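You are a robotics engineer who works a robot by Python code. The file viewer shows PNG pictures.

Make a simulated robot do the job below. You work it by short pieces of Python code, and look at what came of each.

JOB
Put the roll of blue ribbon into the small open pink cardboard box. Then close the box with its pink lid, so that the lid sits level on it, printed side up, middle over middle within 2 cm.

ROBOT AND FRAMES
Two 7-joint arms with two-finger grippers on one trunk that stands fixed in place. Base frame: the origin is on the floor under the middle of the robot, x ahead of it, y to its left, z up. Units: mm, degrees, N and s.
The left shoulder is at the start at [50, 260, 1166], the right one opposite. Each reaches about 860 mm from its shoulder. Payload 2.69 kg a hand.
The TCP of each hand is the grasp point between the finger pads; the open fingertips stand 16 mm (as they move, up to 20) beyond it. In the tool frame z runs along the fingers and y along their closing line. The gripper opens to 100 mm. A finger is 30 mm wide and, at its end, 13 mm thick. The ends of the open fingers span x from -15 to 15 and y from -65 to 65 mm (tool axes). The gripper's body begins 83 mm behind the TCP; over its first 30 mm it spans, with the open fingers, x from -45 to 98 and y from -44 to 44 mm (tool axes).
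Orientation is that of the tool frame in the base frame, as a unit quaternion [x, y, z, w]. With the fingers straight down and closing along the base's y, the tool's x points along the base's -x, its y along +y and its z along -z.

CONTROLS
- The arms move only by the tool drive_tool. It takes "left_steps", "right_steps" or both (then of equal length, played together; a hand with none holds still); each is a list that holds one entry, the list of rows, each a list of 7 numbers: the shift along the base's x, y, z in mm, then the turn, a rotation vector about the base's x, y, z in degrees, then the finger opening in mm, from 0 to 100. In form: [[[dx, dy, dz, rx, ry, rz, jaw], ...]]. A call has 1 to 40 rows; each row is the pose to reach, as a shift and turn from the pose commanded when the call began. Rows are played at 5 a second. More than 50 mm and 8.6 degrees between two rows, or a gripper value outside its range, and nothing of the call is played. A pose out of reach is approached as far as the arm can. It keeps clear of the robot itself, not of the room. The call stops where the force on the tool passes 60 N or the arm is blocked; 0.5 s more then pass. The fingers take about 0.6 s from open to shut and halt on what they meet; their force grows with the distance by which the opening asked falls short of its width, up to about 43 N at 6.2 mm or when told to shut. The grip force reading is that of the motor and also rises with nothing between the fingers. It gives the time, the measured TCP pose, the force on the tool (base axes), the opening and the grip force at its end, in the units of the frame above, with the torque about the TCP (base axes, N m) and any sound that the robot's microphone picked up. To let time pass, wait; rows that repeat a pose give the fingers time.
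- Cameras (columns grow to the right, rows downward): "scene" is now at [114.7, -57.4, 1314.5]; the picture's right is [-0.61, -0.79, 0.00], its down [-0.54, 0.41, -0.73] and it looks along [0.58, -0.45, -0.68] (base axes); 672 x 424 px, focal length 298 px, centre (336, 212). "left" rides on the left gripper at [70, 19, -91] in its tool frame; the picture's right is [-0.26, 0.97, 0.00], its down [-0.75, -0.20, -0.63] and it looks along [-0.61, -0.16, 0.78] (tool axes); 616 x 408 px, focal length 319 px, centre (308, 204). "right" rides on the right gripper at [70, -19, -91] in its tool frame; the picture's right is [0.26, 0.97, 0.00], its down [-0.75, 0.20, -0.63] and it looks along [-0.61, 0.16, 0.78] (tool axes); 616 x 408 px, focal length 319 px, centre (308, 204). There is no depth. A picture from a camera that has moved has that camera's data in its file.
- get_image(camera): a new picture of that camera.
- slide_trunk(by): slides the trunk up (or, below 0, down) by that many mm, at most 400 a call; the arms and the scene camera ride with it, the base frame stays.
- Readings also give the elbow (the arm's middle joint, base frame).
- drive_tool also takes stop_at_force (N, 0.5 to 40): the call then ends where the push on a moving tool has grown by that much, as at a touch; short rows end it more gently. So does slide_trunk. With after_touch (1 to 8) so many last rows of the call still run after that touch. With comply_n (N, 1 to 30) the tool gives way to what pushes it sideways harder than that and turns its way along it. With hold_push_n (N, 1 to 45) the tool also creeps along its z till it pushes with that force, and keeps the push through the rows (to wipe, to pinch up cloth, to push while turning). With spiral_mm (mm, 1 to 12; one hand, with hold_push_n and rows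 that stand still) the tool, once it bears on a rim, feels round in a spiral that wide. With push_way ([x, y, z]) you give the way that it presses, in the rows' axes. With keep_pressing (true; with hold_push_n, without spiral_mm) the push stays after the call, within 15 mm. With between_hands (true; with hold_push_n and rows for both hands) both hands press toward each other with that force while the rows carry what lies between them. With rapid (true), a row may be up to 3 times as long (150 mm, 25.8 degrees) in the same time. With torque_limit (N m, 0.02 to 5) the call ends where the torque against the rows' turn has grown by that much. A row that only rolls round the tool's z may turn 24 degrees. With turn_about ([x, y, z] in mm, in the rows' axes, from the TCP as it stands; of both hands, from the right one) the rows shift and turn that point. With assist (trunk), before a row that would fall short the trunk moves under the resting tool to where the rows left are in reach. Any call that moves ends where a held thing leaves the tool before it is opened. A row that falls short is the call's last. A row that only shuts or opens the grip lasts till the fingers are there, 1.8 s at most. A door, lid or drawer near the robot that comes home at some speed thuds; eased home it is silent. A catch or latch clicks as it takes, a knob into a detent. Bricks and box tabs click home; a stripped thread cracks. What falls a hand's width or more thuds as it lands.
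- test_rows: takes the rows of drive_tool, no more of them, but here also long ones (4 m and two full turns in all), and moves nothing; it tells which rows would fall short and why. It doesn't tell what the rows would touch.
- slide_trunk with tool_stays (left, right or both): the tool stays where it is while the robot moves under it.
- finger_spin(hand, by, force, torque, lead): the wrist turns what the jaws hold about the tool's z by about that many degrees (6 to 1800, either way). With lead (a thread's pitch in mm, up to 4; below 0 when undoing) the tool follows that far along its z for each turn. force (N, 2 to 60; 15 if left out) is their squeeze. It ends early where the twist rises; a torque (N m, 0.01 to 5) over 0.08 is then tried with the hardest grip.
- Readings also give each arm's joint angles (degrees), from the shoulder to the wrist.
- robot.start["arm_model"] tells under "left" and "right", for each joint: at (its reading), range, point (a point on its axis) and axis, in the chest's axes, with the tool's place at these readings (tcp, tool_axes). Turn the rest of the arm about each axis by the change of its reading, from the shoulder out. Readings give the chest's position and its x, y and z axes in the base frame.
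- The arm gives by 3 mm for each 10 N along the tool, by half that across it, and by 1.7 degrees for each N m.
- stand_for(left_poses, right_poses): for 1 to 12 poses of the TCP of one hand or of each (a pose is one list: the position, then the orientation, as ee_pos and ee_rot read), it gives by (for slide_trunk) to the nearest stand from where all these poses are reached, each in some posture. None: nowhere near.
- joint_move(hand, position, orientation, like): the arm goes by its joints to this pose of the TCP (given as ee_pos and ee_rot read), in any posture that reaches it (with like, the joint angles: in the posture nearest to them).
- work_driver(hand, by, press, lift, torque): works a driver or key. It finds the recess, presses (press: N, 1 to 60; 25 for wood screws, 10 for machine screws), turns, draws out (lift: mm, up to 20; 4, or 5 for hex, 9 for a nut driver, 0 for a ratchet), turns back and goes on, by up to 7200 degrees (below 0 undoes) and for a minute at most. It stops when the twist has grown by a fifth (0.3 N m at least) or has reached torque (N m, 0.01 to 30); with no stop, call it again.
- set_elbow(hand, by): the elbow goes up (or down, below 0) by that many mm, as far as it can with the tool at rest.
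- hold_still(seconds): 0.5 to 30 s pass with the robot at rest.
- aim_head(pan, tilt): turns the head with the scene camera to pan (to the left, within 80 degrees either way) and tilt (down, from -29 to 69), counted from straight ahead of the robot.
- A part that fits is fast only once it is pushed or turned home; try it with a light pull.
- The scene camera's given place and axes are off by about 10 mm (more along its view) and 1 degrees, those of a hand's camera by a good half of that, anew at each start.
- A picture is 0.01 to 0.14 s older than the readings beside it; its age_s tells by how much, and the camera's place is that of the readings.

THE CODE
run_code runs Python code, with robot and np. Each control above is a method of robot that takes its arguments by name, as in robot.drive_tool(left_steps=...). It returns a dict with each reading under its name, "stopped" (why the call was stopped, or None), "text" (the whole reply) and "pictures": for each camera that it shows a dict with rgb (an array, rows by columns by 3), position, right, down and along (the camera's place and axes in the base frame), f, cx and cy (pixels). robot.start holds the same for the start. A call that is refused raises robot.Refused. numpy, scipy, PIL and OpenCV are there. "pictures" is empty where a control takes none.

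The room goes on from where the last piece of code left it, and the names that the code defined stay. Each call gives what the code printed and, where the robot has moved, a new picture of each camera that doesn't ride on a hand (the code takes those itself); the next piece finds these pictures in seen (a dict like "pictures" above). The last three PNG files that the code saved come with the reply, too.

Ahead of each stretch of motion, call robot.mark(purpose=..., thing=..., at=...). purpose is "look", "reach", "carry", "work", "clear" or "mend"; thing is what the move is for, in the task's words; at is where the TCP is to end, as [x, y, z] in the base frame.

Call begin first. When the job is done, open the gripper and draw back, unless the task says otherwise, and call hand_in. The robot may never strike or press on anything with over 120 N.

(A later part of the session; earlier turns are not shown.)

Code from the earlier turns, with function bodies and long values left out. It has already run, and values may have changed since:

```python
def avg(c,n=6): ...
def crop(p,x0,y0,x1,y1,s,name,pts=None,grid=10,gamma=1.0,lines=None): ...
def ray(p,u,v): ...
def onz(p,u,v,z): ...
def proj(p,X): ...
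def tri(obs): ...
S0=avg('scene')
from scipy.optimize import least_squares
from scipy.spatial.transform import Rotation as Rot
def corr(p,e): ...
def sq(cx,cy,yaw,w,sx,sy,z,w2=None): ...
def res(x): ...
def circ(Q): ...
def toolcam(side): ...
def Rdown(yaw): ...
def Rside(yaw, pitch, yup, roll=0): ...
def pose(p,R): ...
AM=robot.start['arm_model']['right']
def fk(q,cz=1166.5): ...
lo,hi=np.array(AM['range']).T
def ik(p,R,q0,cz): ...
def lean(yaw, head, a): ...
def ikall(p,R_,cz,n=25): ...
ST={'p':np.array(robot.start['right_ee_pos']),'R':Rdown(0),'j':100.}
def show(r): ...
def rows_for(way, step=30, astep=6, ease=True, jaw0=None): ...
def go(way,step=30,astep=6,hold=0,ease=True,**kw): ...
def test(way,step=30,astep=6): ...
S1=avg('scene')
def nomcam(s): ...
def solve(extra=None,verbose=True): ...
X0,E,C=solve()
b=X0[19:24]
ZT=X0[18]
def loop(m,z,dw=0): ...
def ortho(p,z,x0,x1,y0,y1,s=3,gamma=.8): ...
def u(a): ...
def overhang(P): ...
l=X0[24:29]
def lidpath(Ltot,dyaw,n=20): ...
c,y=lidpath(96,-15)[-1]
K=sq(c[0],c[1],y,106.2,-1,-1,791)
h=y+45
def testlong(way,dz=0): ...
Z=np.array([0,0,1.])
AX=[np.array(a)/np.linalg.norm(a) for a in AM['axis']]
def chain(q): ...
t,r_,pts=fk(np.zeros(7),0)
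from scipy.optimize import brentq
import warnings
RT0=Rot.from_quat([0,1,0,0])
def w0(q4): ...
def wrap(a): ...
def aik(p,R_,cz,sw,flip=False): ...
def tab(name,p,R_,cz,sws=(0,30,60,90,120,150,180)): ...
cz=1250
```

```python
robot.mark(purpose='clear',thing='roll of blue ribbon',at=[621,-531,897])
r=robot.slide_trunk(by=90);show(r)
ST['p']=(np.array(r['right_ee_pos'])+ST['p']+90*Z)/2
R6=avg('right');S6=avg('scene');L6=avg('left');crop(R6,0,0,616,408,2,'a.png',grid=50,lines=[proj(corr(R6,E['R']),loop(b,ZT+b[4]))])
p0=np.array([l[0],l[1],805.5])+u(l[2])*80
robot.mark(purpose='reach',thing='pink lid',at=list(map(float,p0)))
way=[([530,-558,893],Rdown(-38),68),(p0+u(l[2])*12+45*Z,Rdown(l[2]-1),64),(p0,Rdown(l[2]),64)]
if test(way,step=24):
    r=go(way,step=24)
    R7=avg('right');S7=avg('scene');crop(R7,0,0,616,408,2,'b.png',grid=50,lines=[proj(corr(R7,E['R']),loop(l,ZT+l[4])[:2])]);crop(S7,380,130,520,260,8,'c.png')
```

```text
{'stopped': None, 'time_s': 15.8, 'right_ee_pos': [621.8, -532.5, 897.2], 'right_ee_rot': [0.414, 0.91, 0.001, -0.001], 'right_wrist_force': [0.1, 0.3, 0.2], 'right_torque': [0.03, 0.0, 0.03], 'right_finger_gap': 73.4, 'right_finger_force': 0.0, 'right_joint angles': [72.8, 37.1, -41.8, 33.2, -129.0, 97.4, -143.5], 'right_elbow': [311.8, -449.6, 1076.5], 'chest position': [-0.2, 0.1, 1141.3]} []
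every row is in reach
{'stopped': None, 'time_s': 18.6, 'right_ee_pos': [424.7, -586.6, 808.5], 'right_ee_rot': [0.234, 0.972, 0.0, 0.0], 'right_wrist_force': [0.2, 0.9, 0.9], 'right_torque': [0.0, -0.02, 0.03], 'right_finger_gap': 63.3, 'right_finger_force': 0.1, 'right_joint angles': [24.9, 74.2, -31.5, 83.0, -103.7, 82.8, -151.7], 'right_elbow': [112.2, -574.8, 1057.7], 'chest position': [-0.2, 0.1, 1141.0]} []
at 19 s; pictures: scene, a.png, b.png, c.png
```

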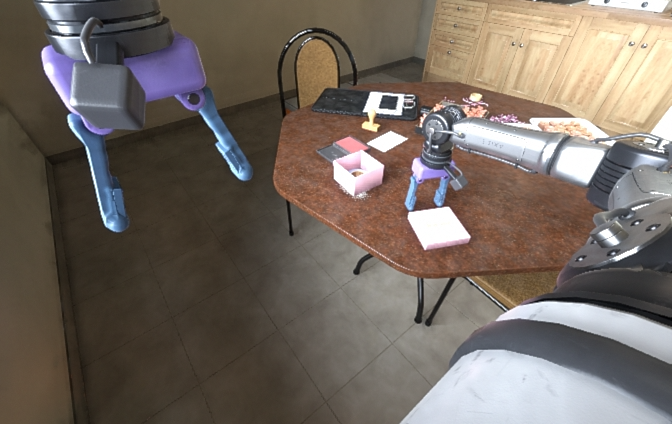

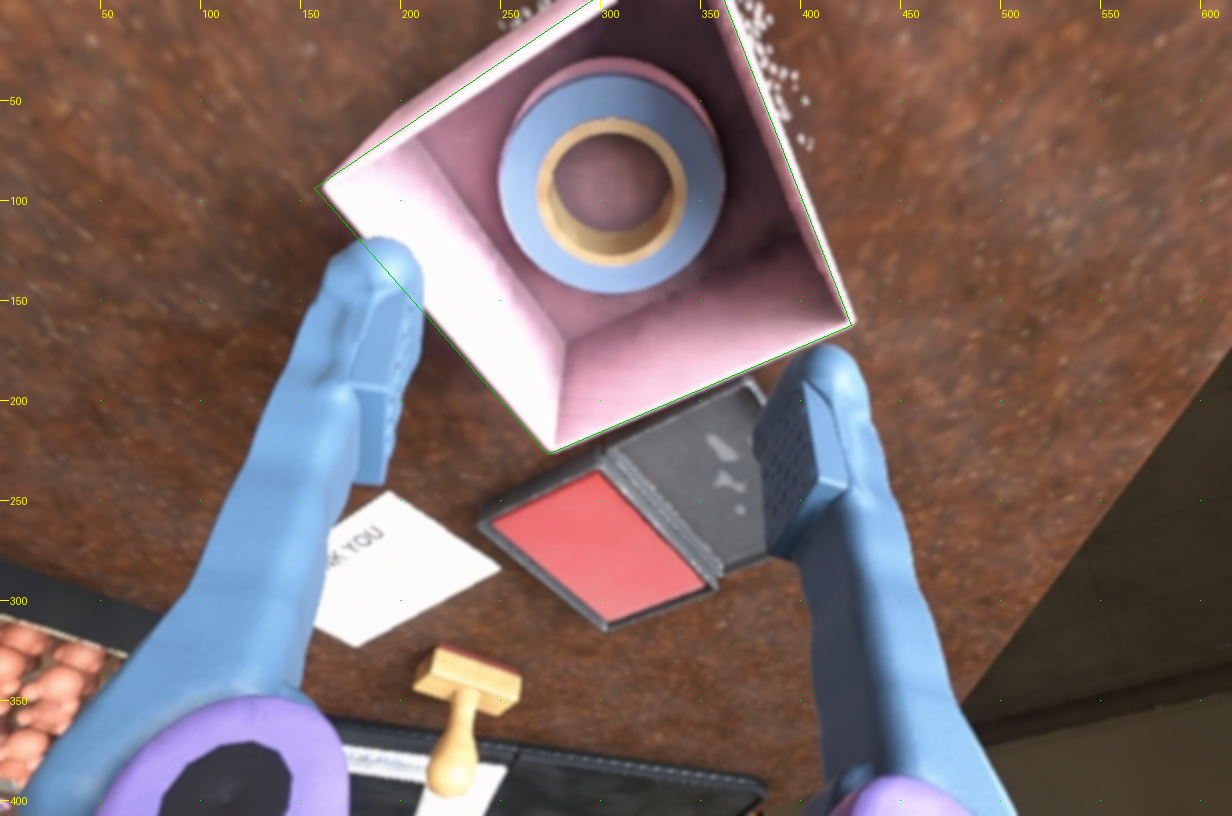

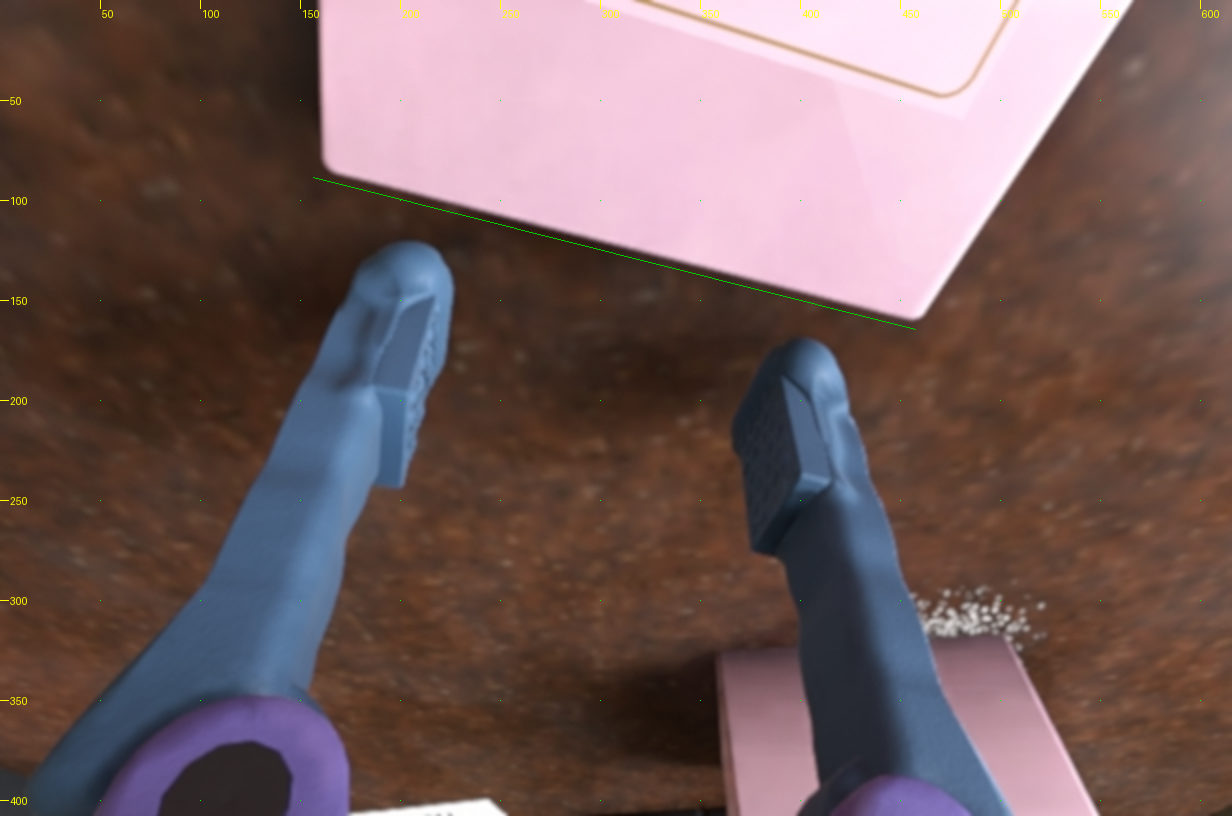

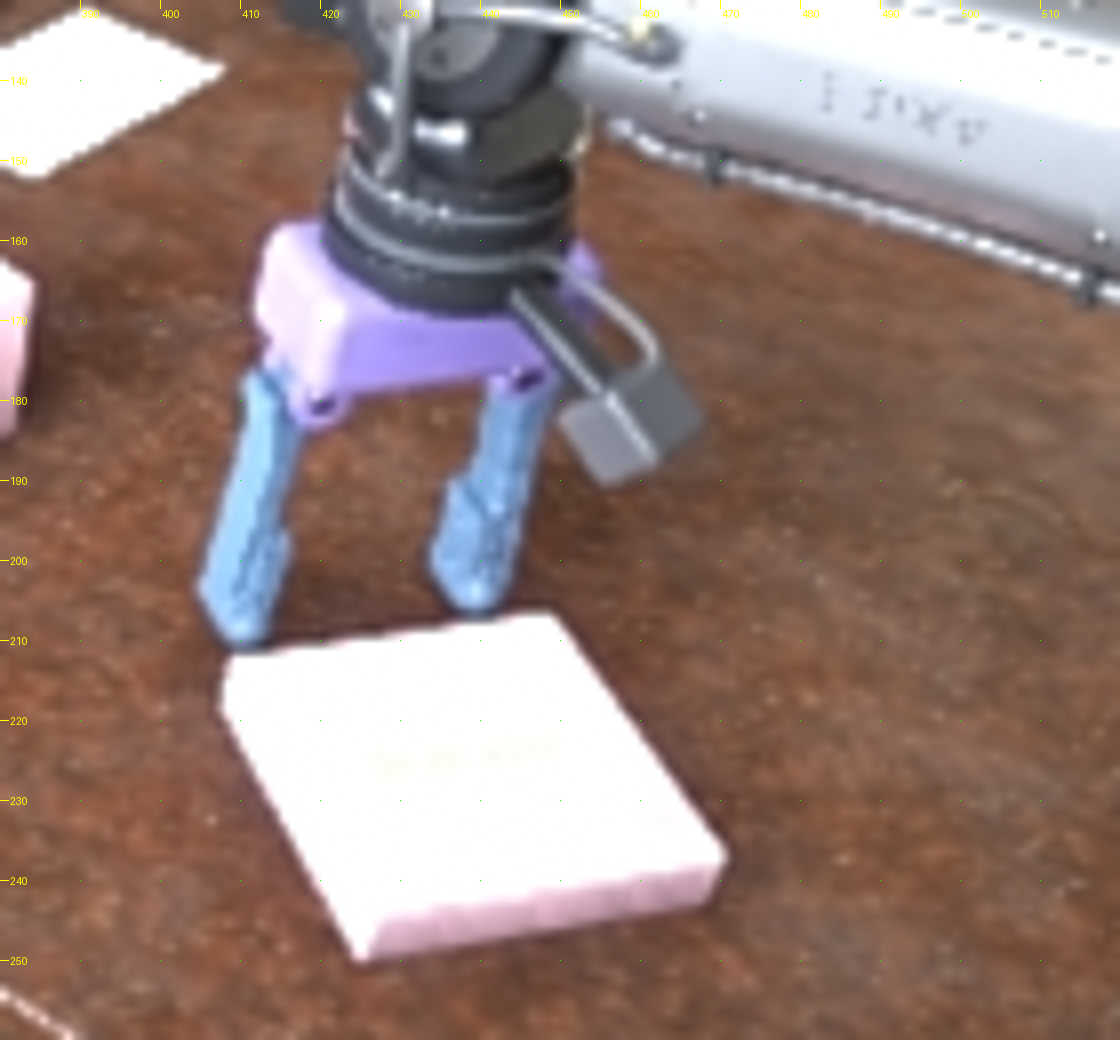

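```python
ST['p']=np.array([425.2,-586.6,808.3])
path=lidpath(96,-15,4)
way=[(c_+u(y_)*68.1+805*Z,Rdown(y_),64) for c_,y_ in path]
robot.mark(purpose='work',thing='pink lid',at=list(map(float,way[-1][0])))
if test(way,step=8):
    r=go(way,step=8)
    R8=avg('right');S8=avg('scene');crop(R8,0,0,616,408,2,'a.png',grid=50)
    c,y=path[-1];m=[c[0],c[1],y,106.2]
    crop(S8,380,190,520,310,8,'b.png',lines=[proj(corr(S8,E['S']),loop(m,ZT+l[4]))])
```

```text
every row is in reach
{'stopped': None, 'time_s': 22.0, 'right_ee_pos': [324.3, -540.7, 804.9], 'right_ee_rot': [0.357, 0.934, 0.0, -0.001], 'right_wrist_force': [0.7, 0.1, 0.3], 'right_torque': [0.01, -0.01, 0.01], 'right_finger_gap': 63.3, 'right_finger_force': 0.1, 'right_joint angles': [7.9, 99.1, -39.6, 108.0, -90.6, 57.4, -123.8], 'right_elbow': [59.8, -592.6, 1184.1], 'chest position': [-0.1, 0.2, 1141.0]} []
at 22 s; pictures: scene, a.png, b.png
```

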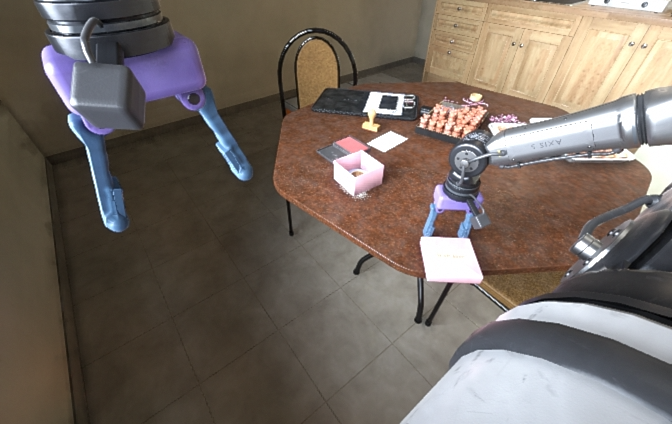

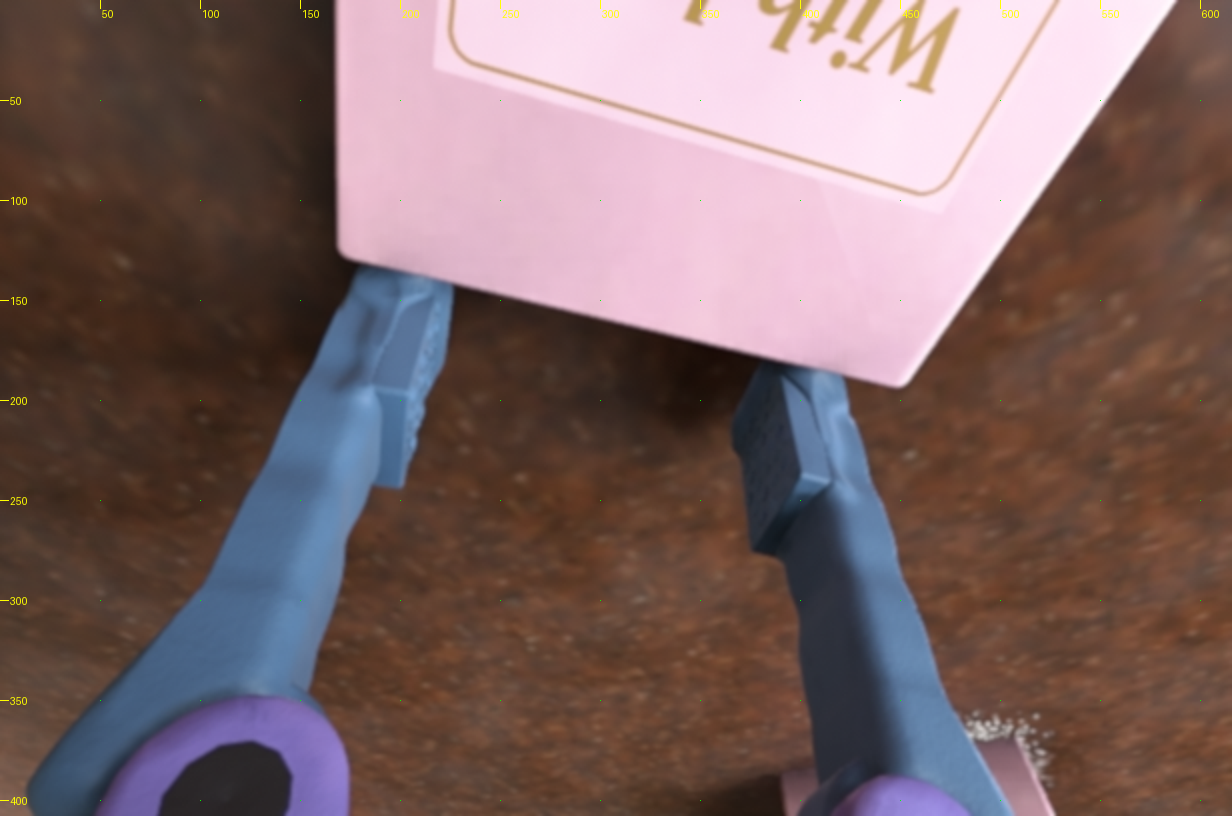

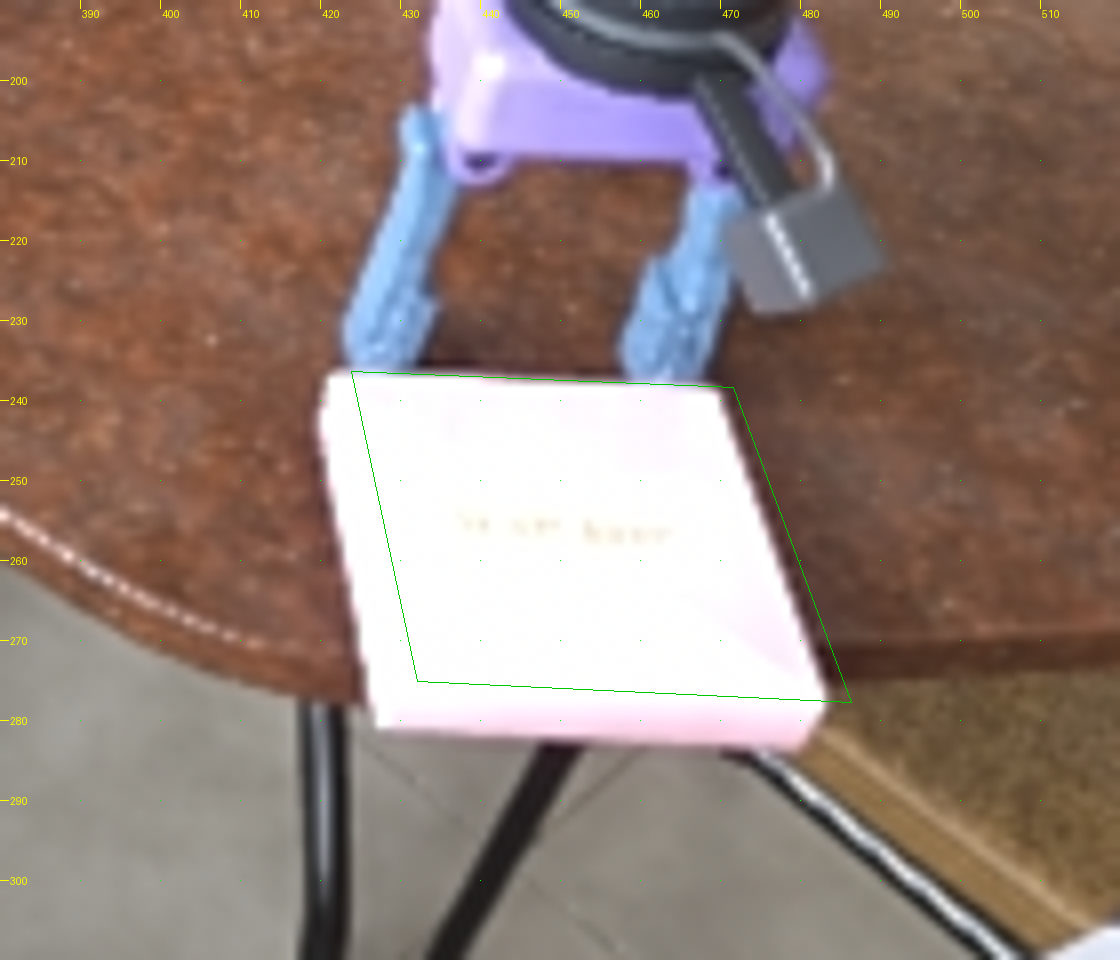

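```python
from scipy.ndimage import map_coordinates,gaussian_filter1d
def edgepts(p,A,B,n=12,w=4,t0=.1,t1=.9,ch=None,sign=0,thr=6):
    g=p['rgb'].astype(float);g=g.mean(2) if ch is None else g@np.array(ch)
    out=[]
    for t in np.linspace(t0,t1,n):
        X=A+(B-A)*t;q=proj(p,X);d=proj(p,X+(B-A)*.01)-q;d/=np.linalg.norm(d);nn=np.array([-d[1],d[0]])
        if not(w<q[0]<g.shape[1]-w and w<q[1]<g.shape[0]-w): continue
        s=np.arange(-w,w+.01,.1)
        pr=np.mean([map_coordinates(g,[q[1]-.5+s*nn[1]+k*d[1],q[0]-.5+s*nn[0]+k*d[0]],order=1) for k in(-1,0,1)],0)
        gr=gaussian_filter1d(pr,6,order=1)*10;a=np.abs(gr) if sign==0 else gr*sign;i=a.argmax()
        if 3<i<len(s)-4 and a[i]>thr: out.append(q+s[i]*nn)
    return np.array(out).reshape(-1,2)
def linres(p,A,B,Q):
    n=np.cross(A-p['position'],B-p['position']);a,b_,c_=n@p['right'],n@p['down'],n@p['along']
    return (a*(Q[:,0]-p['cx'])+b_*(Q[:,1]-p['cy'])+c_*p['f'])/np.hypot(a,b_)
def lidc(m,sx,sy,t): return sq(m[0],m[1],m[2],m[3],sx,sy,ZT+t*20.3)
m0=np.r_[(c+u(y+90)*5)[:2],y,106.2]
for nm,p,eds,w in (('S8',corr(S8,E['S']),[((1,1,1),(1,-1,1)),((1,-1,1),(-1,-1,1)),((-1,-1,0),(-1,1,0)),((-1,1,0),(1,1,0))],3),('R8',corr(R8,E['R']),[((1,1,1),(1,-1,1)),((1,-1,1),(0,-1,1)),((0,1,1),(1,1,1))],9)):
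    Qs=[edgepts(p,lidc(m0,*a),lidc(m0,*b_),w=w,ch=[1,0,0]) for a,b_ in eds]
    s=least_squares(lambda m:np.concatenate([linres(p,lidc(m,*a),lidc(m,*b_),Q) for (a,b_),Q in zip(eds,Qs)]),m0,loss='soft_l1',f_scale=.3)
    print(nm,s.x,s.fun.std(),lidc(s.x,-1,-1,.5),overhang(lidc(s.x,-1,-1,.5)),overhang(s.x[:2]))
mL=s.x;K=lidc(mL,-1,-1,.5);h=mL[2]+45
tab('pre',K-u(h)*45,Rside(h,0,-1),1141,(30,45,60,75,90,105))
tab('lift',K+70*Z,Rside(h,0,-1),1141,(30,45,60,75,90,105))
tab('pre',K-u(h)*45,Rside(h,0,-1),1200,(30,45,60,75,90,105))
tab('lift',K+70*Z,Rside(h,0,-1),1200,(30,45,60,75,90,105))
tab('box',[563,-581,872],Rside(41,14,-1),1200,(30,60,90))
```

```text
S8 [ 277.86 -490.96  -42.    107.14] 0.15852852624883462 [ 202.2  -494.93  791.09] 28.944882495099744 -31.556672380244205
R8 [ 277.13 -491.74  -41.87  104.93] 0.19335363188260576 [ 203.04 -495.79  791.09] 27.76362110243793 -31.39024645047822
pre [ 158. -498.  791.] 1141
   30 [-81.  46.  11. 102.  44.  65. -89.] [  99.  134. -169.] [-171. -499. 1086.]
   45 [-77.  35.  19. 102.  29.  58. -79.] [ 103.  145. -161.] [-207. -453. 1063.]
   60 [-72.  24.  26. 102.  12.  53. -65.] [ 108.  156. -154.] [-228. -403. 1033.]
   75 [-66.  14.  33. 102.  -6.  53. -50.] [ 114.  166. -147.] [-234. -351.  998.]
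   90 [-59.   5.  42. 102. -23.  56. -36.] [ 121.  175. -138.] [-224. -302.  960.]
   105 [-51.  -3.  51. 102. -39.  62. -25.] [ 129. -177. -129.] [-198. -259.  922.]
lift [ 203. -496.  861.] 1141
   30 [-98.  53.  26. 116.  57.  62. -96.] [  82.  127. -154.] [-142. -529. 1149.]
   45 [-89.  42.  28. 116.  44.  52. -86.] [  91.  138. -152.] [-189. -487. 1120.]
   60 [-82.  31.  31. 116.  27.  44. -72.] [  98.  149. -149.] [-222. -439. 1084.]
   75 [-74.  20.  36. 116.   6.  41. -54.] [ 106.  160. -144.] [-238. -387. 1041.]
   90 [-66.  11.  42. 116. -17.  42. -34.] [ 114.  169. -138.] [-237. -335.  995.]
   105 [-57.   2.  49. 116. -36.  48. -18.] [ 123.  178. -131.] [-218. -287.  949.]
pre [ 158. -498.  791.] 1200
   30 [-67.  45.  -0.  90.  42.  67. -89.] [113. 135. 180.] [-156. -495. 1092.]
   45 [-66.  35.  10.  90.  27.  61. -79.] [ 114.  145. -170.] [-188. -452. 1073.]
   60 [-63.  25.  19.  90.  11.  58. -67.] [ 117.  155. -161.] [-206. -405. 1049.]
   75 [-59.  15.  29.  90.  -7.  58. -54.] [ 121.  165. -151.] [-210. -357. 1020.]
   90 [-53.   7.  38.  90. -23.  60. -42.] [ 127.  173. -142.] [-200. -310.  990.]
   105 [-46.  -1.  49.  90. -39.  66. -32.] [ 134. -179. -131.] [-177. -270.  959.]
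lift [ 203. -496.  861.] 1200
   30 [-81.  55.  10. 106.  55.  63. -97.] [  99.  125. -170.] [-133. -531. 1152.]
   45 [-77.  43.  17. 106.  41.  54. -87.] [ 103.  137. -163.] [-177. -490. 1129.]
   60 [-72.  32.  23. 106.  24.  48. -74.] [ 108.  148. -157.] [-207. -441. 1098.]
   75 [-66.  21.  29. 106.   4.  45. -58.] [ 114.  159. -151.] [-221. -389. 1063.]
   90 [-60.  11.  37. 106. -17.  46. -41.] [ 120.  169. -143.] [-219. -337. 1024.]
   105 [-52.   3.  45. 106. -35.  51. -26.] [ 128.  177. -135.] [-200. -289.  986.]
box [ 563 -581  872] 1200
   30 [  64.   55. -131.   26.   48.   77.  -35.] [-116.  125.   49.] [ 226. -521. 1100.]
   60 [ 53.  57. -92.  26.  17.  73. -29.] [-127.  123.   88.] [ 206. -527. 1082.]
   90 [ 42.  55. -54.  26. -14.  73. -22.] [-138.  125.  126.] [ 193. -522. 1059.]
at 22 s; pictures: none, as the robot has not moved
```

```python
qn=np.array(r['right_joint angles'])
HP=np.array([[sx*15,sy*45,20] for sx in(-1,1) for sy in(-1,1)]+[[sx*30,sy*55,z_] for sx in(-1,1) for sy in(-1,1) for z_ in(-83,-120)]+[[xx,yy,z_] for xx in(60,100) for yy in(-44,5) for z_ in(-75,-125)]+[[45*np.cos(a),45*np.sin(a),z_] for a in np.arange(8)*np.pi/4 for z_ in(-150,-230)])
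def chk(q0,q1,cz):
    for t in np.linspace(0,1,11):
        p,R_,pts=fk(q0+(q1-q0)*t,cz);W=p+R_.apply(HP);ov=np.array([overhang(w) for w in W])
        over=W[ov<45];low=ov[W[:,2]<815]
        print(round(t,1),p.round(),R_.apply([0,0,1]).round(2),'elbow',pts[3].round(),'lowest over table/lid',over[:,2].min().round() if len(over) else None,'nearest low',low.min().round() if len(low) else None)
cz=1216
for back,up in((60,0),(60,40)):
    pp=K-u(h)*back+up*Z;q1=aik(pp,Rside(h,0,-1),cz,62)[0];print(q1);chk(qn,q1,cz)
```

```text
[-60.58  21.68  20.77  85.2    5.18  61.1  -63.82]
0.0 [ 325. -540.  879.] [-0.  0. -1.] elbow [  60. -588. 1257.] lowest over table/lid 859.0 nearest low None
0.1 [ 322. -476.  845.] [-0.05  0.25 -0.97] elbow [  67. -590. 1213.] lowest over table/lid 817.0 nearest low None
0.2 [ 315. -417.  823.] [-0.06  0.49 -0.87] elbow [  63. -587. 1169.] lowest over table/lid 793.0 nearest low -52.0
0.3 [ 309. -367.  813.] [-0.03  0.69 -0.72] elbow [  49. -578. 1126.] lowest over table/lid 791.0 nearest low -22.0
0.4 [ 305. -333.  812.] [ 0.06  0.84 -0.54] elbow [  26. -564. 1089.] lowest over table/lid 783.0 nearest low 0.0
0.5 [ 302. -317.  814.] [ 0.2   0.92 -0.35] elbow [  -6. -545. 1059.] lowest over table/lid 779.0 nearest low -40.0
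0.6 [ 297. -322.  815.] [ 0.39  0.9  -0.18] elbow [ -43. -522. 1037.] lowest over table/lid 774.0 nearest low -5.0
0.7 [ 286. -346.  812.] [ 0.6   0.8  -0.05] elbow [ -85. -494. 1025.] lowest over table/lid 755.0 nearest low -11.0
0.8 [ 260. -388.  805.] [0.79 0.61 0.02] elbow [-127. -462. 1023.] lowest over table/lid 758.0 nearest low 4.0
0.9 [ 214. -441.  796.] [0.93 0.36 0.03] elbow [-168. -427. 1032.] lowest over table/lid 749.0 nearest low 12.0
1.0 [ 143. -499.  791.] [ 1.    0.05 -0.  ] elbow [-206. -389. 1050.] lowest over table/lid None nearest low 51.0
[-66.75  21.09  24.63  94.03   6.07  57.65 -62.32]
0.0 [ 325. -540.  879.] [-0.  0. -1.] elbow [  60. -588. 1257.] lowest over table/lid 859.0 nearest low None
0.1 [ 320. -469.  844.] [-0.05  0.26 -0.96] elbow [  67. -590. 1213.] lowest over table/lid 816.0 nearest low None
0.2 [ 311. -403.  825.] [-0.06  0.5  -0.86] elbow [  62. -587. 1168.] lowest over table/lid 794.0 nearest low -40.0
0.3 [ 302. -350.  818.] [-0.03  0.71 -0.7 ] elbow [  46. -578. 1126.] lowest over table/lid 797.0 nearest low -6.0
0.4 [ 297. -314.  821.] [ 0.05  0.86 -0.51] elbow [  20. -564. 1089.] lowest over table/lid 793.0 nearest low 18.0
0.5 [ 294. -298.  828.] [ 0.2   0.93 -0.32] elbow [ -15. -545. 1061.] lowest over table/lid 793.0 nearest low -10.0
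0.6 [ 290. -304.  834.] [ 0.39  0.91 -0.15] elbow [ -55. -521. 1042.] lowest over table/lid 790.0 nearest low 12.0
0.7 [ 279. -332.  835.] [ 0.6   0.8  -0.03] elbow [ -99. -493. 1035.] lowest over table/lid 790.0 nearest low 3.0
0.8 [ 255. -378.  832.] [0.79 0.61 0.03] elbow [-144. -460. 1038.] lowest over table/lid 786.0 nearest low 14.0
0.9 [ 211. -436.  829.] [0.94 0.35 0.04] elbow [-186. -425. 1054.] lowest over table/lid 788.0 nearest low 24.0
1.0 [ 143. -499.  831.] [ 1.    0.05 -0.  ] elbow [-223. -387. 1079.] lowest over table/lid None nearest low 51.0
at 22 s; pictures: none, as the robot has not moved
```

```python
crop(S0,590,130,672,260,8,'a.png');crop(S1,590,100,672,230,8,'b.png')
def simik(poses,q0,cz):
    q=q0.copy();out=[]
    for p,R_ in poses:
        q,e=ik(p,R_,q,cz);out.append((q,e))
    return out
from scipy.interpolate import CubicSpline
cz=1216;pp=K-u(h)*50;q1=aik(pp,Rside(h,0,-1),cz,62)[0]
Rs_=ST['R'];ps_=ST['p']+75*Z;Re=Rside(h,0,-1)
def swing(wmid,n=26,k=1.0):
    W0=ps_-Rs_.apply([0,0,205]);W1=pp-Re.apply([0,0,205])
    f=CubicSpline(np.linspace(0,1,len(wmid)+2),np.array([W0,*wmid,W1]),bc_type='natural')
    e0=(Rs_*fk(qn)[1].inv()).as_rotvec();out=[];rv=(Re*Rs_.inv()).as_rotvec()
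    for t in np.arange(1,n+1)/n:
        t=t-.4*np.sin(2*np.pi*t)/(2*np.pi)
        Rj=Rot.from_rotvec(e0*(1-t))*fk(qn+(q1-qn)*t)[1];Rg=Rot.from_rotvec(rv*t)*Rs_
        R_=Rot.from_rotvec((Rj*Rg.inv()).as_rotvec()*k)*Rg
        out.append((f(t)+R_.apply([0,0,205]),R_))
    out[-1]=(pp,Re)
    return out
for wmid,k in (([[215,-570,1020],[60,-570,895]],1.),([[215,-570,1020],[60,-570,895]],0.),([[200,-550,1020],[50,-540,880]],.5)):
    sw=swing(wmid,k=k);o=simik(sw,qn,cz);print(wmid,k)
    for (p,R_),(q,e) in list(zip(sw,o))[1::2]:
        W=p+R_.apply(HP);ov=np.array([overhang(w) for w in W]);over=W[ov<45]
        print('  ',p.round(),q.round(),round(e,1),fk(q,cz)[2][3].round(),over[:,2].min().round() if len(over) else None)
    print(testlong([(p,R_,55) for p,R_ in sw]+[(K-u(h)*5,Re,50)],75))
```

```text
[[215, -570, 1020], [60, -570, 895]] 1.0
   [ 307. -521.  875.] [   8.  101.  -44.  109.  -81.   53. -124.] 0.0 [  57. -586. 1269.] 850.0
   [ 287. -499.  872.] [   9.  103.  -48.  110.  -70.   51. -126.] 0.0 [  53. -585. 1277.] 844.0
   [ 263. -472.  872.] [  11.  105.  -54.  110.  -56.   49. -129.] 0.0 [  49. -584. 1284.] 842.0
   [ 238. -443.  877.] [  13.  106.  -62.  111.  -40.   49. -133.] 0.0 [  43. -583. 1288.] 857.0
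   [ 212. -414.  885.] [  15.  106.  -71.  111.  -21.   52. -137.] 0.0 [  37. -583. 1286.] 860.0
   [ 188. -394.  889.] [  15.  104.  -81.  109.   -2.   57. -141.] 0.0 [  37. -585. 1276.] 889.0
   [ 173. -388.  888.] [  13.  100.  -90.  106.   15.   66. -141.] 0.0 [  42. -589. 1252.] 867.0
   [ 168. -395.  879.] [   9.   94.  -96.  101.   31.   77. -138.] 0.0 [  47. -591. 1218.] 956.0
   [ 170. -413.  865.] [   5.   88.  -99.   97.   45.   86. -132.] 0.0 [  50. -589. 1184.] 915.0
   [ 172. -436.  846.] [   2.   83. -101.   93.   58.   94. -125.] 0.0 [  48. -585. 1154.] 875.0
   [ 170. -458.  827.] [  -1.   78. -101.   91.   68.   99. -117.] 0.0 [  45. -579. 1130.] 787.0
   [ 163. -479.  809.] [  -3.   75. -101.   88.   78.  102. -111.] 0.0 [  40. -573. 1111.] 765.0
   [ 153. -499.  791.] [  -6.   72. -100.   86.   86.  105. -105.] 0.0 [  35. -567. 1095.] 746.0
right hand would fall short: row 21, 22, 23, 24, 25, 26, 27 (row 21: joint 4, 5 at its end (1 is at the shoulder); short by 5.0 mm and 151.0 degrees; another posture of the arm reaches the last pose; with assist the robot looks for a place from which the rows are in reach)
[[215, -570, 1020], [60, -570, 895]] 0.0
   [ 320. -562.  874.] [   7.  102.  -42.  109.  -96.   52. -126.] 0.0 [  58. -586. 1271.] 851.0
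   [ 316. -584.  869.] [   6.  104.  -46.  110. -103.   46. -126.] 0.0 [  57. -584. 1282.] 843.0
   [ 311. -610.  864.] [   5.  106.  -50.  110. -116.   39. -123.] 0.0 [  56. -582. 1292.] 834.0
   [ 306. -636.  860.] [   7.  107.  -57.  111. -136.   34. -115.] 0.0 [  51. -581. 1295.] 824.0
   [ 296. -660.  853.] [  23.  105.  -78.  111. -164.   32. -104.] 0.0 [  27. -584. 1280.] 813.0
   [ 278. -673.  842.] [ 116.  130. -142.  109. -164.   34. -162.] 0.0 [-124. -522. 1113.] 797.0
   [ 256. -673.  830.] [ 111.  133. -140.  105. -164.   15. -172.] 36.2 [-146. -509. 1122.] 781.0
   [ 233. -655.  819.] [ 102.  131. -138.  101. -164.   -1. -172.] 93.5 [-148. -518. 1157.] 768.0
   [ 213. -625.  812.] [  96.  130. -136.   99. -164.  -13. -172.] 152.7 [-148. -523. 1180.] 761.0
   [ 196. -590.  807.] [  91.  129. -134.  100. -164.  -21. -172.] 207.6 [-148. -525. 1198.] 757.0
   [ 181. -556.  802.] [  87.  129. -133.  102. -164.  -26. -172.] 255.4 [-148. -525. 1211.] 753.0
   [ 167. -526.  797.] [  84.  129. -131.  103. -164.  -29. -172.] 296.2 [-147. -525. 1222.] 750.0
   [ 153. -499.  791.] [  82.  129. -130.  105. -164.  -32. -172.] 333.2 [-146. -526. 1231.] 746.0
right hand would fall short: row 13, 14, 15, 16, 17, 18, 19, 20, 21, 22, 23, 24, 25, 26, 27 (row 13: joint 5, 7 at its end (1 is at the shoulder); short by 6.0 mm and 4.0 degrees; another posture of the arm reaches the last pose; with assist the robot looks for a place from which the rows are in reach)
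[[200, -550, 1020], [50, -540, 880]] 0.5
   [ 310. -539.  874.] [   8.  102.  -43.  110.  -89.   52. -124.] 0.0 [  57. -586. 1273.] 853.0
   [ 291. -537.  867.] [   7.  105.  -48.  111.  -87.   47. -125.] 0.0 [  55. -583. 1286.] 845.0
   [ 266. -534.  856.] [   7.  107.  -53.  113.  -85.   41. -126.] 0.0 [  52. -580. 1298.] 834.0
   [ 233. -531.  840.] [   6.  109.  -58.  115.  -84.   35. -127.] 0.0 [  51. -578. 1305.] 817.0
   [ 189. -526.  813.] [   4.  108.  -65.  115.  -85.   28. -127.] 0.0 [  53. -579. 1302.] 790.0
   [ 134. -520.  773.] [  -0.  105.  -72.  114.  -88.   20. -124.] 0.0 [  57. -584. 1281.] 853.0
   [ 296. -491.  937.] [  49.  128.  -76.  134. -164.   -2. -172.] 274.4 [ -88. -533. 1341.] 874.0
   [ 253. -492.  889.] [  55.  127.  -89.  129. -164.   -8. -172.] 295.0 [ -97. -537. 1321.] 834.0
   [ 220. -493.  853.] [  61.  126. -101.  123. -164.  -15. -172.] 308.5 [-107. -539. 1298.] 807.0
   [ 196. -494.  829.] [  67.  126. -112.  117. -164.  -20. -172.] 317.0 [-117. -539. 1277.] 783.0
   [ 179. -496.  812.] [  73.  127. -119.  113. -164.  -25. -172.] 323.1 [-127. -536. 1260.] 767.0
   [ 165. -497.  800.] [  78.  128. -125.  109. -164.  -28. -172.] 328.2 [-137. -531. 1246.] 755.0
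   [ 153. -499.  791.] [  82.  129. -130.  105. -164.  -32. -172.] 333.2 [-146. -526. 1232.] 746.0
right hand would fall short: row 14, 15, 16, 17, 18, 19, 20, 21, 22, 23, 24, 25, 26, 27 (row 14: joint 3, 5 at its end (1 is at the shoulder); short by 201.0 mm and 134.0 degrees; another posture of the arm reaches the last pose; with assist the robot looks for a place from which the rows are in reach)
at 22 s; pictures: scene, a.png, b.png
```

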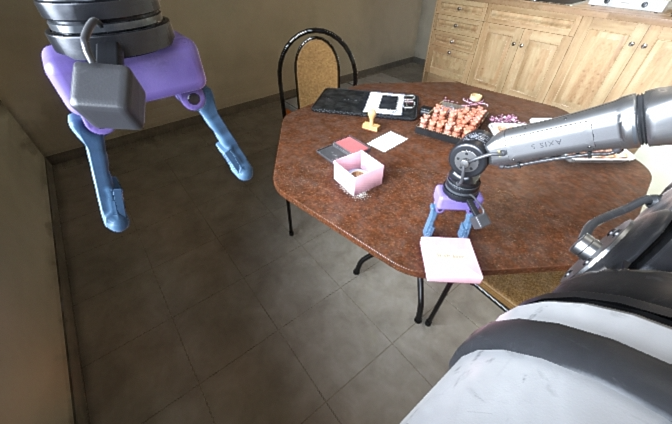

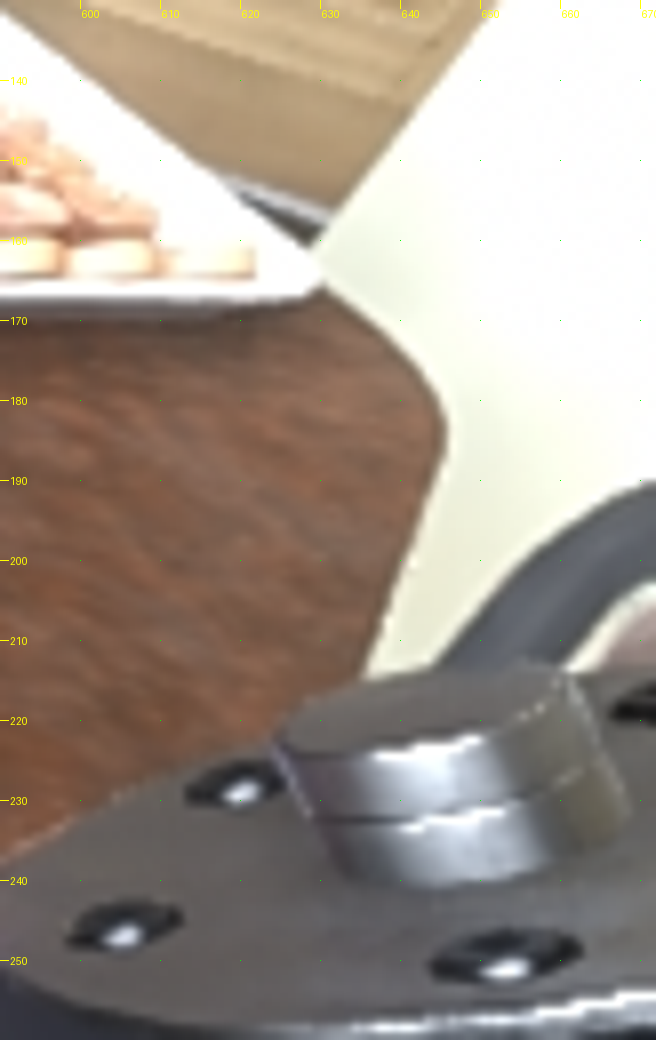

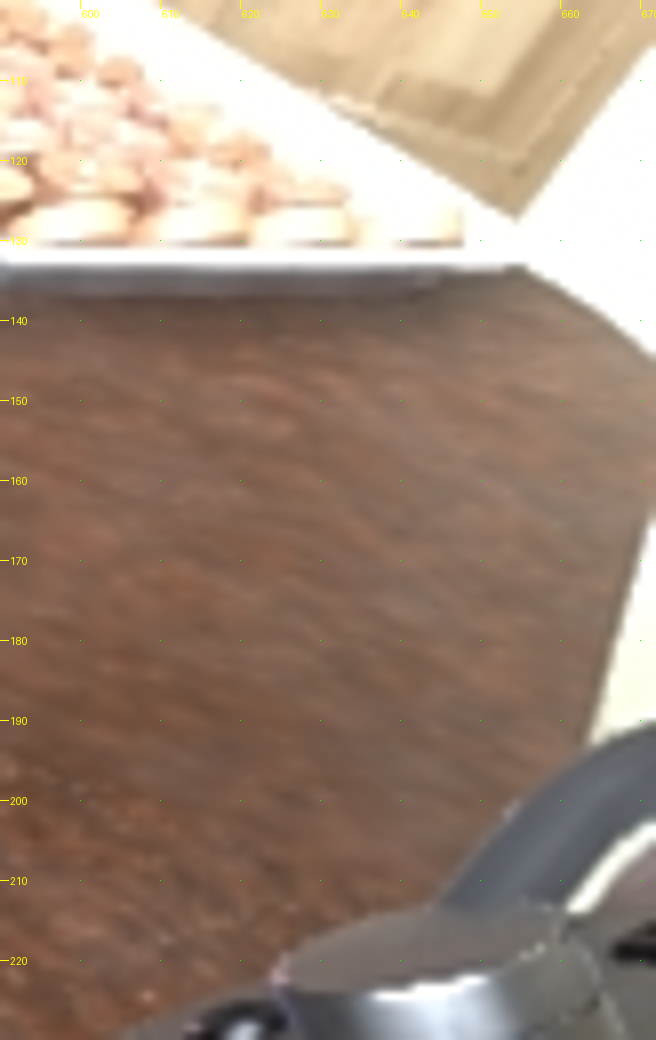

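```python
def evalj(q0,q1,cz):
    Ps=[];lowest=1e9
    for t in np.linspace(0,1,13):
        p,R_,pts=fk(q0+(q1-q0)*t,cz);Ps.append(p);W=p+R_.apply(HP);ov=(W[:,:2]-[260,-461])@u(146)[:2]
        if (ov<50).any(): lowest=min(lowest,W[ov<50,2].min())
    Ps=np.array(Ps);d=Ps[-1]-Ps[0];tt=np.clip((Ps-Ps[0])@d/(d@d),0,1)
    return np.linalg.norm(Ps-Ps[0]-np.outer(tt,d),axis=1).max().round(),(min(Ps[0,2],Ps[-1,2])-Ps[:,2].min()).round(),round(lowest)
for cz in(1236,1256):
  for P_,hh,pit in (([150,-470,860],10,5),([160,-460,870],15,10),([150,-480,850],8,5),([170,-440,880],20,10),([150,-499,850],3,0)):
    for sw_ in(50,62,75):
        q1=aik(P_,Rside(hh,pit,-1),cz,sw_)[0];print(cz,P_,hh,sw_,q1.round(),evalj(qn,q1,cz))
```

```text
1236 [150, -470, 860] 10 50 [-74.  30.  20. 101.  12.  54. -69.] (np.float64(212.0), np.float64(23.0), 812)
1236 [150, -470, 860] 10 62 [-70.  22.  26. 101.  -2.  53. -57.] (np.float64(221.0), np.float64(23.0), 809)
1236 [150, -470, 860] 10 75 [-65.  13.  33. 101. -18.  55. -45.] (np.float64(227.0), np.float64(20.0), 807)
1236 [160, -460, 870] 15 50 [-79.  33.  23. 106.   9.  48. -65.] (np.float64(201.0), np.float64(31.0), 814)
1236 [160, -460, 870] 15 62 [-74.  25.  28. 106.  -7.  48. -52.] (np.float64(211.0), np.float64(32.0), 809)
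1236 [160, -460, 870] 15 75 [-68.  16.  34. 106. -23.  51. -39.] (np.float64(219.0), np.float64(29.0), 811)
1236 [150, -480, 850] 8 50 [-73.  30.  19.  98.  14.  54. -70.] (np.float64(216.0), np.float64(13.0), 805)
1236 [150, -480, 850] 8 62 [-69.  22.  25.  98.  -0.  53. -58.] (np.float64(223.0), np.float64(13.0), 802)
1236 [150, -480, 850] 8 75 [-64.  14.  32.  98. -16.  54. -46.] (np.float64(228.0), np.float64(10.0), 800)
1236 [170, -440, 880] 20 50 [-80.  36.  23. 109.   7.  48. -64.] (np.float64(180.0), np.float64(39.0), 816)
1236 [170, -440, 880] 20 62 [-75.  27.  28. 109.  -9.  48. -51.] (np.float64(192.0), np.float64(41.0), 810)
1236 [170, -440, 880] 20 75 [-69.  18.  33. 109. -25.  51. -37.] (np.float64(203.0), np.float64(39.0), 811)
1236 [150, -499, 850] 3 50 [-70.  30.  17.  94.  21.  59. -74.] (np.float64(225.0), np.float64(10.0), 805)
1236 [150, -499, 850] 3 62 [-66.  22.  24.  94.   7.  57. -63.] (np.float64(230.0), np.float64(10.0), 801)
1236 [150, -499, 850] 3 75 [-62.  14.  31.  94.  -8.  57. -52.] (np.float64(233.0), np.float64(7.0), 794)
1256 [150, -470, 860] 10 50 [-71.  30.  17.  97.  12.  55. -69.] (np.float64(205.0), np.float64(6.0), 816)
1256 [150, -470, 860] 10 62 [-67.  22.  24.  97.  -2.  54. -58.] (np.float64(214.0), np.float64(6.0), 815)
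1256 [150, -470, 860] 10 75 [-63.  13.  31.  97. -18.  56. -46.] (np.float64(221.0), np.float64(3.0), 812)
1256 [160, -460, 870] 15 50 [-75.  34.  20. 102.   9.  49. -66.] (np.float64(195.0), np.float64(14.0), 828)
1256 [160, -460, 870] 15 62 [-71.  25.  26. 102.  -7.  49. -54.] (np.float64(205.0), np.float64(15.0), 821)
1256 [160, -460, 870] 15 75 [-66.  16.  32. 102. -23.  52. -41.] (np.float64(213.0), np.float64(13.0), 819)
1256 [150, -480, 850] 8 50 [-69.  30.  16.  94.  14.  55. -70.] (np.float64(209.0), np.float64(0.0), 808)
1256 [150, -480, 850] 8 62 [-66.  22.  23.  94.  -0.  54. -59.] (np.float64(216.0), np.float64(0.0), 805)
1256 [150, -480, 850] 8 75 [-62.  14.  31.  94. -16.  56. -48.] (np.float64(221.0), np.float64(0.0), 804)
1256 [170, -440, 880] 20 50 [-76.  36.  20. 105.   6.  49. -65.] (np.float64(175.0), np.float64(23.0), 832)
1256 [170, -440, 880] 20 62 [-72.  27.  25. 105.  -9.  49. -52.] (np.float64(186.0), np.float64(24.0), 828)
1256 [170, -440, 880] 20 75 [-67.  18.  31. 105. -25.  52. -39.] (np.float64(197.0), np.float64(23.0), 827)
1256 [150, -499, 850] 3 50 [-66.  30.  14.  90.  20.  60. -74.] (np.float64(217.0), np.float64(0.0), 805)
1256 [150, -499, 850] 3 62 [-63.  22.  22.  90.   7.  58. -64.] (np.float64(222.0), np.float64(0.0), 805)
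1256 [150, -499, 850] 3 75 [-59.  14.  30.  90.  -8.  58. -53.] (np.float64(225.0), np.float64(0.0), 803)
at 22 s; pictures: none, as the robot has not moved
```

```python
for dz in(105,):
  cz=1141+dz;ps_=ST['p']+dz*Z
  for sw_ in(62,30):
    q1=aik(pp,Re,cz,sw_)[0]
    for wmid,k in (([[215,-570,1020],[60,-570,895]],1.),([[230,-570,1000],[70,-570,870]],1.),([[220,-530,1000],[70,-510,870]],1.),([[250,-590,990],[90,-600,870]],1.),([[220,-540,1000],[60,-530,870]],.85)):
        sw=swing(wmid,k=k);lowest=1e9
        for p,R_ in sw[:-4]:
            W=p+R_.apply(HP);ov=(W[:,:2]-[260,-461])@u(146)[:2]
            if (ov<45).any(): lowest=min(lowest,W[ov<45,2].min())
        tail=[(K-u(h)*5,Re,50),(K-u(h)*5+35*Z,Re,20),(K+u(h)*10+75*Z,Re,20),([320,-530,920],Rside(15,5,-1),20),([450,-570,950],Rside(30,10,-1),20),([563,-581,960],Rside(41,14,-1),20)]
        print(dz,sw_,wmid,k,round(lowest),testlong([(p,R_,55) for p,R_ in sw]+tail,dz)[:230])
```

```text
105 62 [[215, -570, 1020], [60, -570, 895]] 1.0 840 right hand would fall short: row 21, 22, 23, 24, 25, 26, 27, 28, 29, 30, 31, 32 (row 21: joint 5 at its end (1 is at the shoulder); short by 6.0 mm and 154.0 degrees; another posture of the arm reaches the last pose; with assist t
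105 62 [[230, -570, 1000], [70, -570, 870]] 1.0 777 right hand would fall short: row 21, 22, 23, 24, 25, 26, 27, 28, 29, 30, 31, 32 (row 21: joint 5 at its end (1 is at the shoulder); short by 6.0 mm and 154.0 degrees; another posture of the arm reaches the last pose; with assist t
105 62 [[220, -530, 1000], [70, -510, 870]] 1.0 838 right hand would fall short: row 21, 22, 23, 24, 25, 26, 27, 28, 29, 30, 31, 32 (row 21: joint 5 at its end (1 is at the shoulder); short by 9.0 mm and 155.0 degrees; another posture of the arm reaches the last pose; with assist t
105 62 [[250, -590, 990], [90, -600, 870]] 1.0 778 right hand would fall short: row 21, 22, 23, 24, 25, 26, 27, 28, 29, 30, 31, 32 (row 21: joint 5 at its end (1 is at the shoulder); short by 5.0 mm and 151.0 degrees; another posture of the arm reaches the last pose; with assist t
105 62 [[220, -540, 1000], [60, -530, 870]] 0.85 774 right hand would fall short: row 20, 21, 22, 23, 24, 25, 26, 27, 28, 29, 30, 31, 32 (row 20: joint 5 at its end (1 is at the shoulder); short by 7.0 mm and 151.0 degrees; another posture of the arm reaches the last pose; with assi
105 30 [[215, -570, 1020], [60, -570, 895]] 1.0 840 right hand would fall short: row 21, 22, 23, 24, 25, 26, 27, 28, 29, 30, 31, 32 (row 21: joint 5 at its end (1 is at the shoulder); short by 7.0 mm and 153.0 degrees; another posture of the arm reaches the last pose; with assist t
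105 30 [[230, -570, 1000], [70, -570, 870]] 1.0 831 right hand would fall short: row 21, 22, 23, 24, 25, 26, 27, 28, 29, 30, 31, 32 (row 21: joint 5 at its end (1 is at the shoulder); short by 6.0 mm and 153.0 degrees; another posture of the arm reaches the last pose; with assist t
105 30 [[220, -530, 1000], [70, -510, 870]] 1.0 847 right hand would fall short: row 21, 22, 23, 24, 25, 26, 27, 28, 29, 30, 31, 32 (row 21: joint 5 at its end (1 is at the shoulder); short by 9.0 mm and 154.0 degrees; another posture of the arm reaches the last pose; with assist t
105 30 [[250, -590, 990], [90, -600, 870]] 1.0 784 right hand would fall short: row 21, 22, 23, 24, 25, 26, 27, 28, 29, 30, 31, 32 (row 21: joint 5 at its end (1 is at the shoulder); short by 5.0 mm and 151.0 degrees; another posture of the arm reaches the last pose; with assist t
105 30 [[220, -540, 1000], [60, -530, 870]] 0.85 822 right hand would fall short: row 19, 20, 21, 22, 23, 24, 25, 26, 27, 28, 29, 30, 31, 32 (row 19: joint 4, 5 at its end (1 is at the shoulder); short by 8.0 mm and 155.0 degrees; another posture of the arm reaches the last pose; wi
at 22 s; pictures: scene
```

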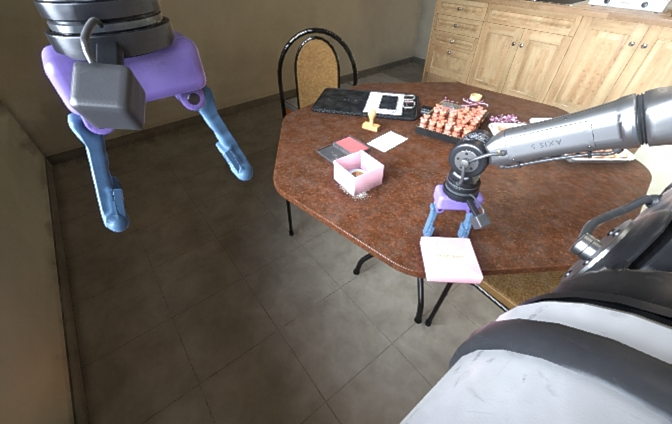

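```python
def mkrows(way,dz=0):
    rows=[];prev=np.zeros(3)
    for p,R_,j in way:
        v=np.degrees((R_*ST['R'].inv()).as_rotvec());n=np.linalg.norm(v)
        if n>1e-6:
            v2=v*(1-360/n)
            if np.linalg.norm(v2-prev)<np.linalg.norm(v-prev): v=v2
        prev=v;rows.append([*map(float,np.array(p)-ST['p']-[0,0,dz]),*map(float,v),float(j)])
    return rows
def testlong(way,dz=0): return robot.test_rows(right_steps=[mkrows(way,dz)])['text']
for dz in(60,105):
  cz=1141+dz;ps_=ST['p']+dz*Z
  for sw_ in(30,):
    q1=aik(pp,Re,cz,sw_)[0]
    for wmid,k in (([[215,-570,1020],[60,-570,895]],1.),([[220,-530,1000],[70,-510,870]],1.),([[220,-540,1000],[60,-530,870]],.85)):
        sw=swing(wmid,k=k);lowest=1e9
        for p,R_ in sw[:-4]:
            W=p+R_.apply(HP);ov=(W[:,:2]-[260,-461])@u(146)[:2]
            if (ov<45).any(): lowest=min(lowest,W[ov<45,2].min())
        print(dz,sw_,wmid,k,round(lowest),testlong([(p,R_,55) for p,R_ in sw]+tail,dz)[:230])
```

```text
60 30 [[215, -570, 1020], [60, -570, 895]] 1.0 838 every row is in reach
60 30 [[220, -530, 1000], [70, -510, 870]] 1.0 831 every row is in reach
60 30 [[220, -540, 1000], [60, -530, 870]] 0.85 822 every row is in reach
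105 30 [[215, -570, 1020], [60, -570, 895]] 1.0 840 every row is in reach
105 30 [[220, -530, 1000], [70, -510, 870]] 1.0 847 every row is in reach
105 30 [[220, -540, 1000], [60, -530, 870]] 0.85 822 every row is in reach
at 22 s; pictures: scene
```

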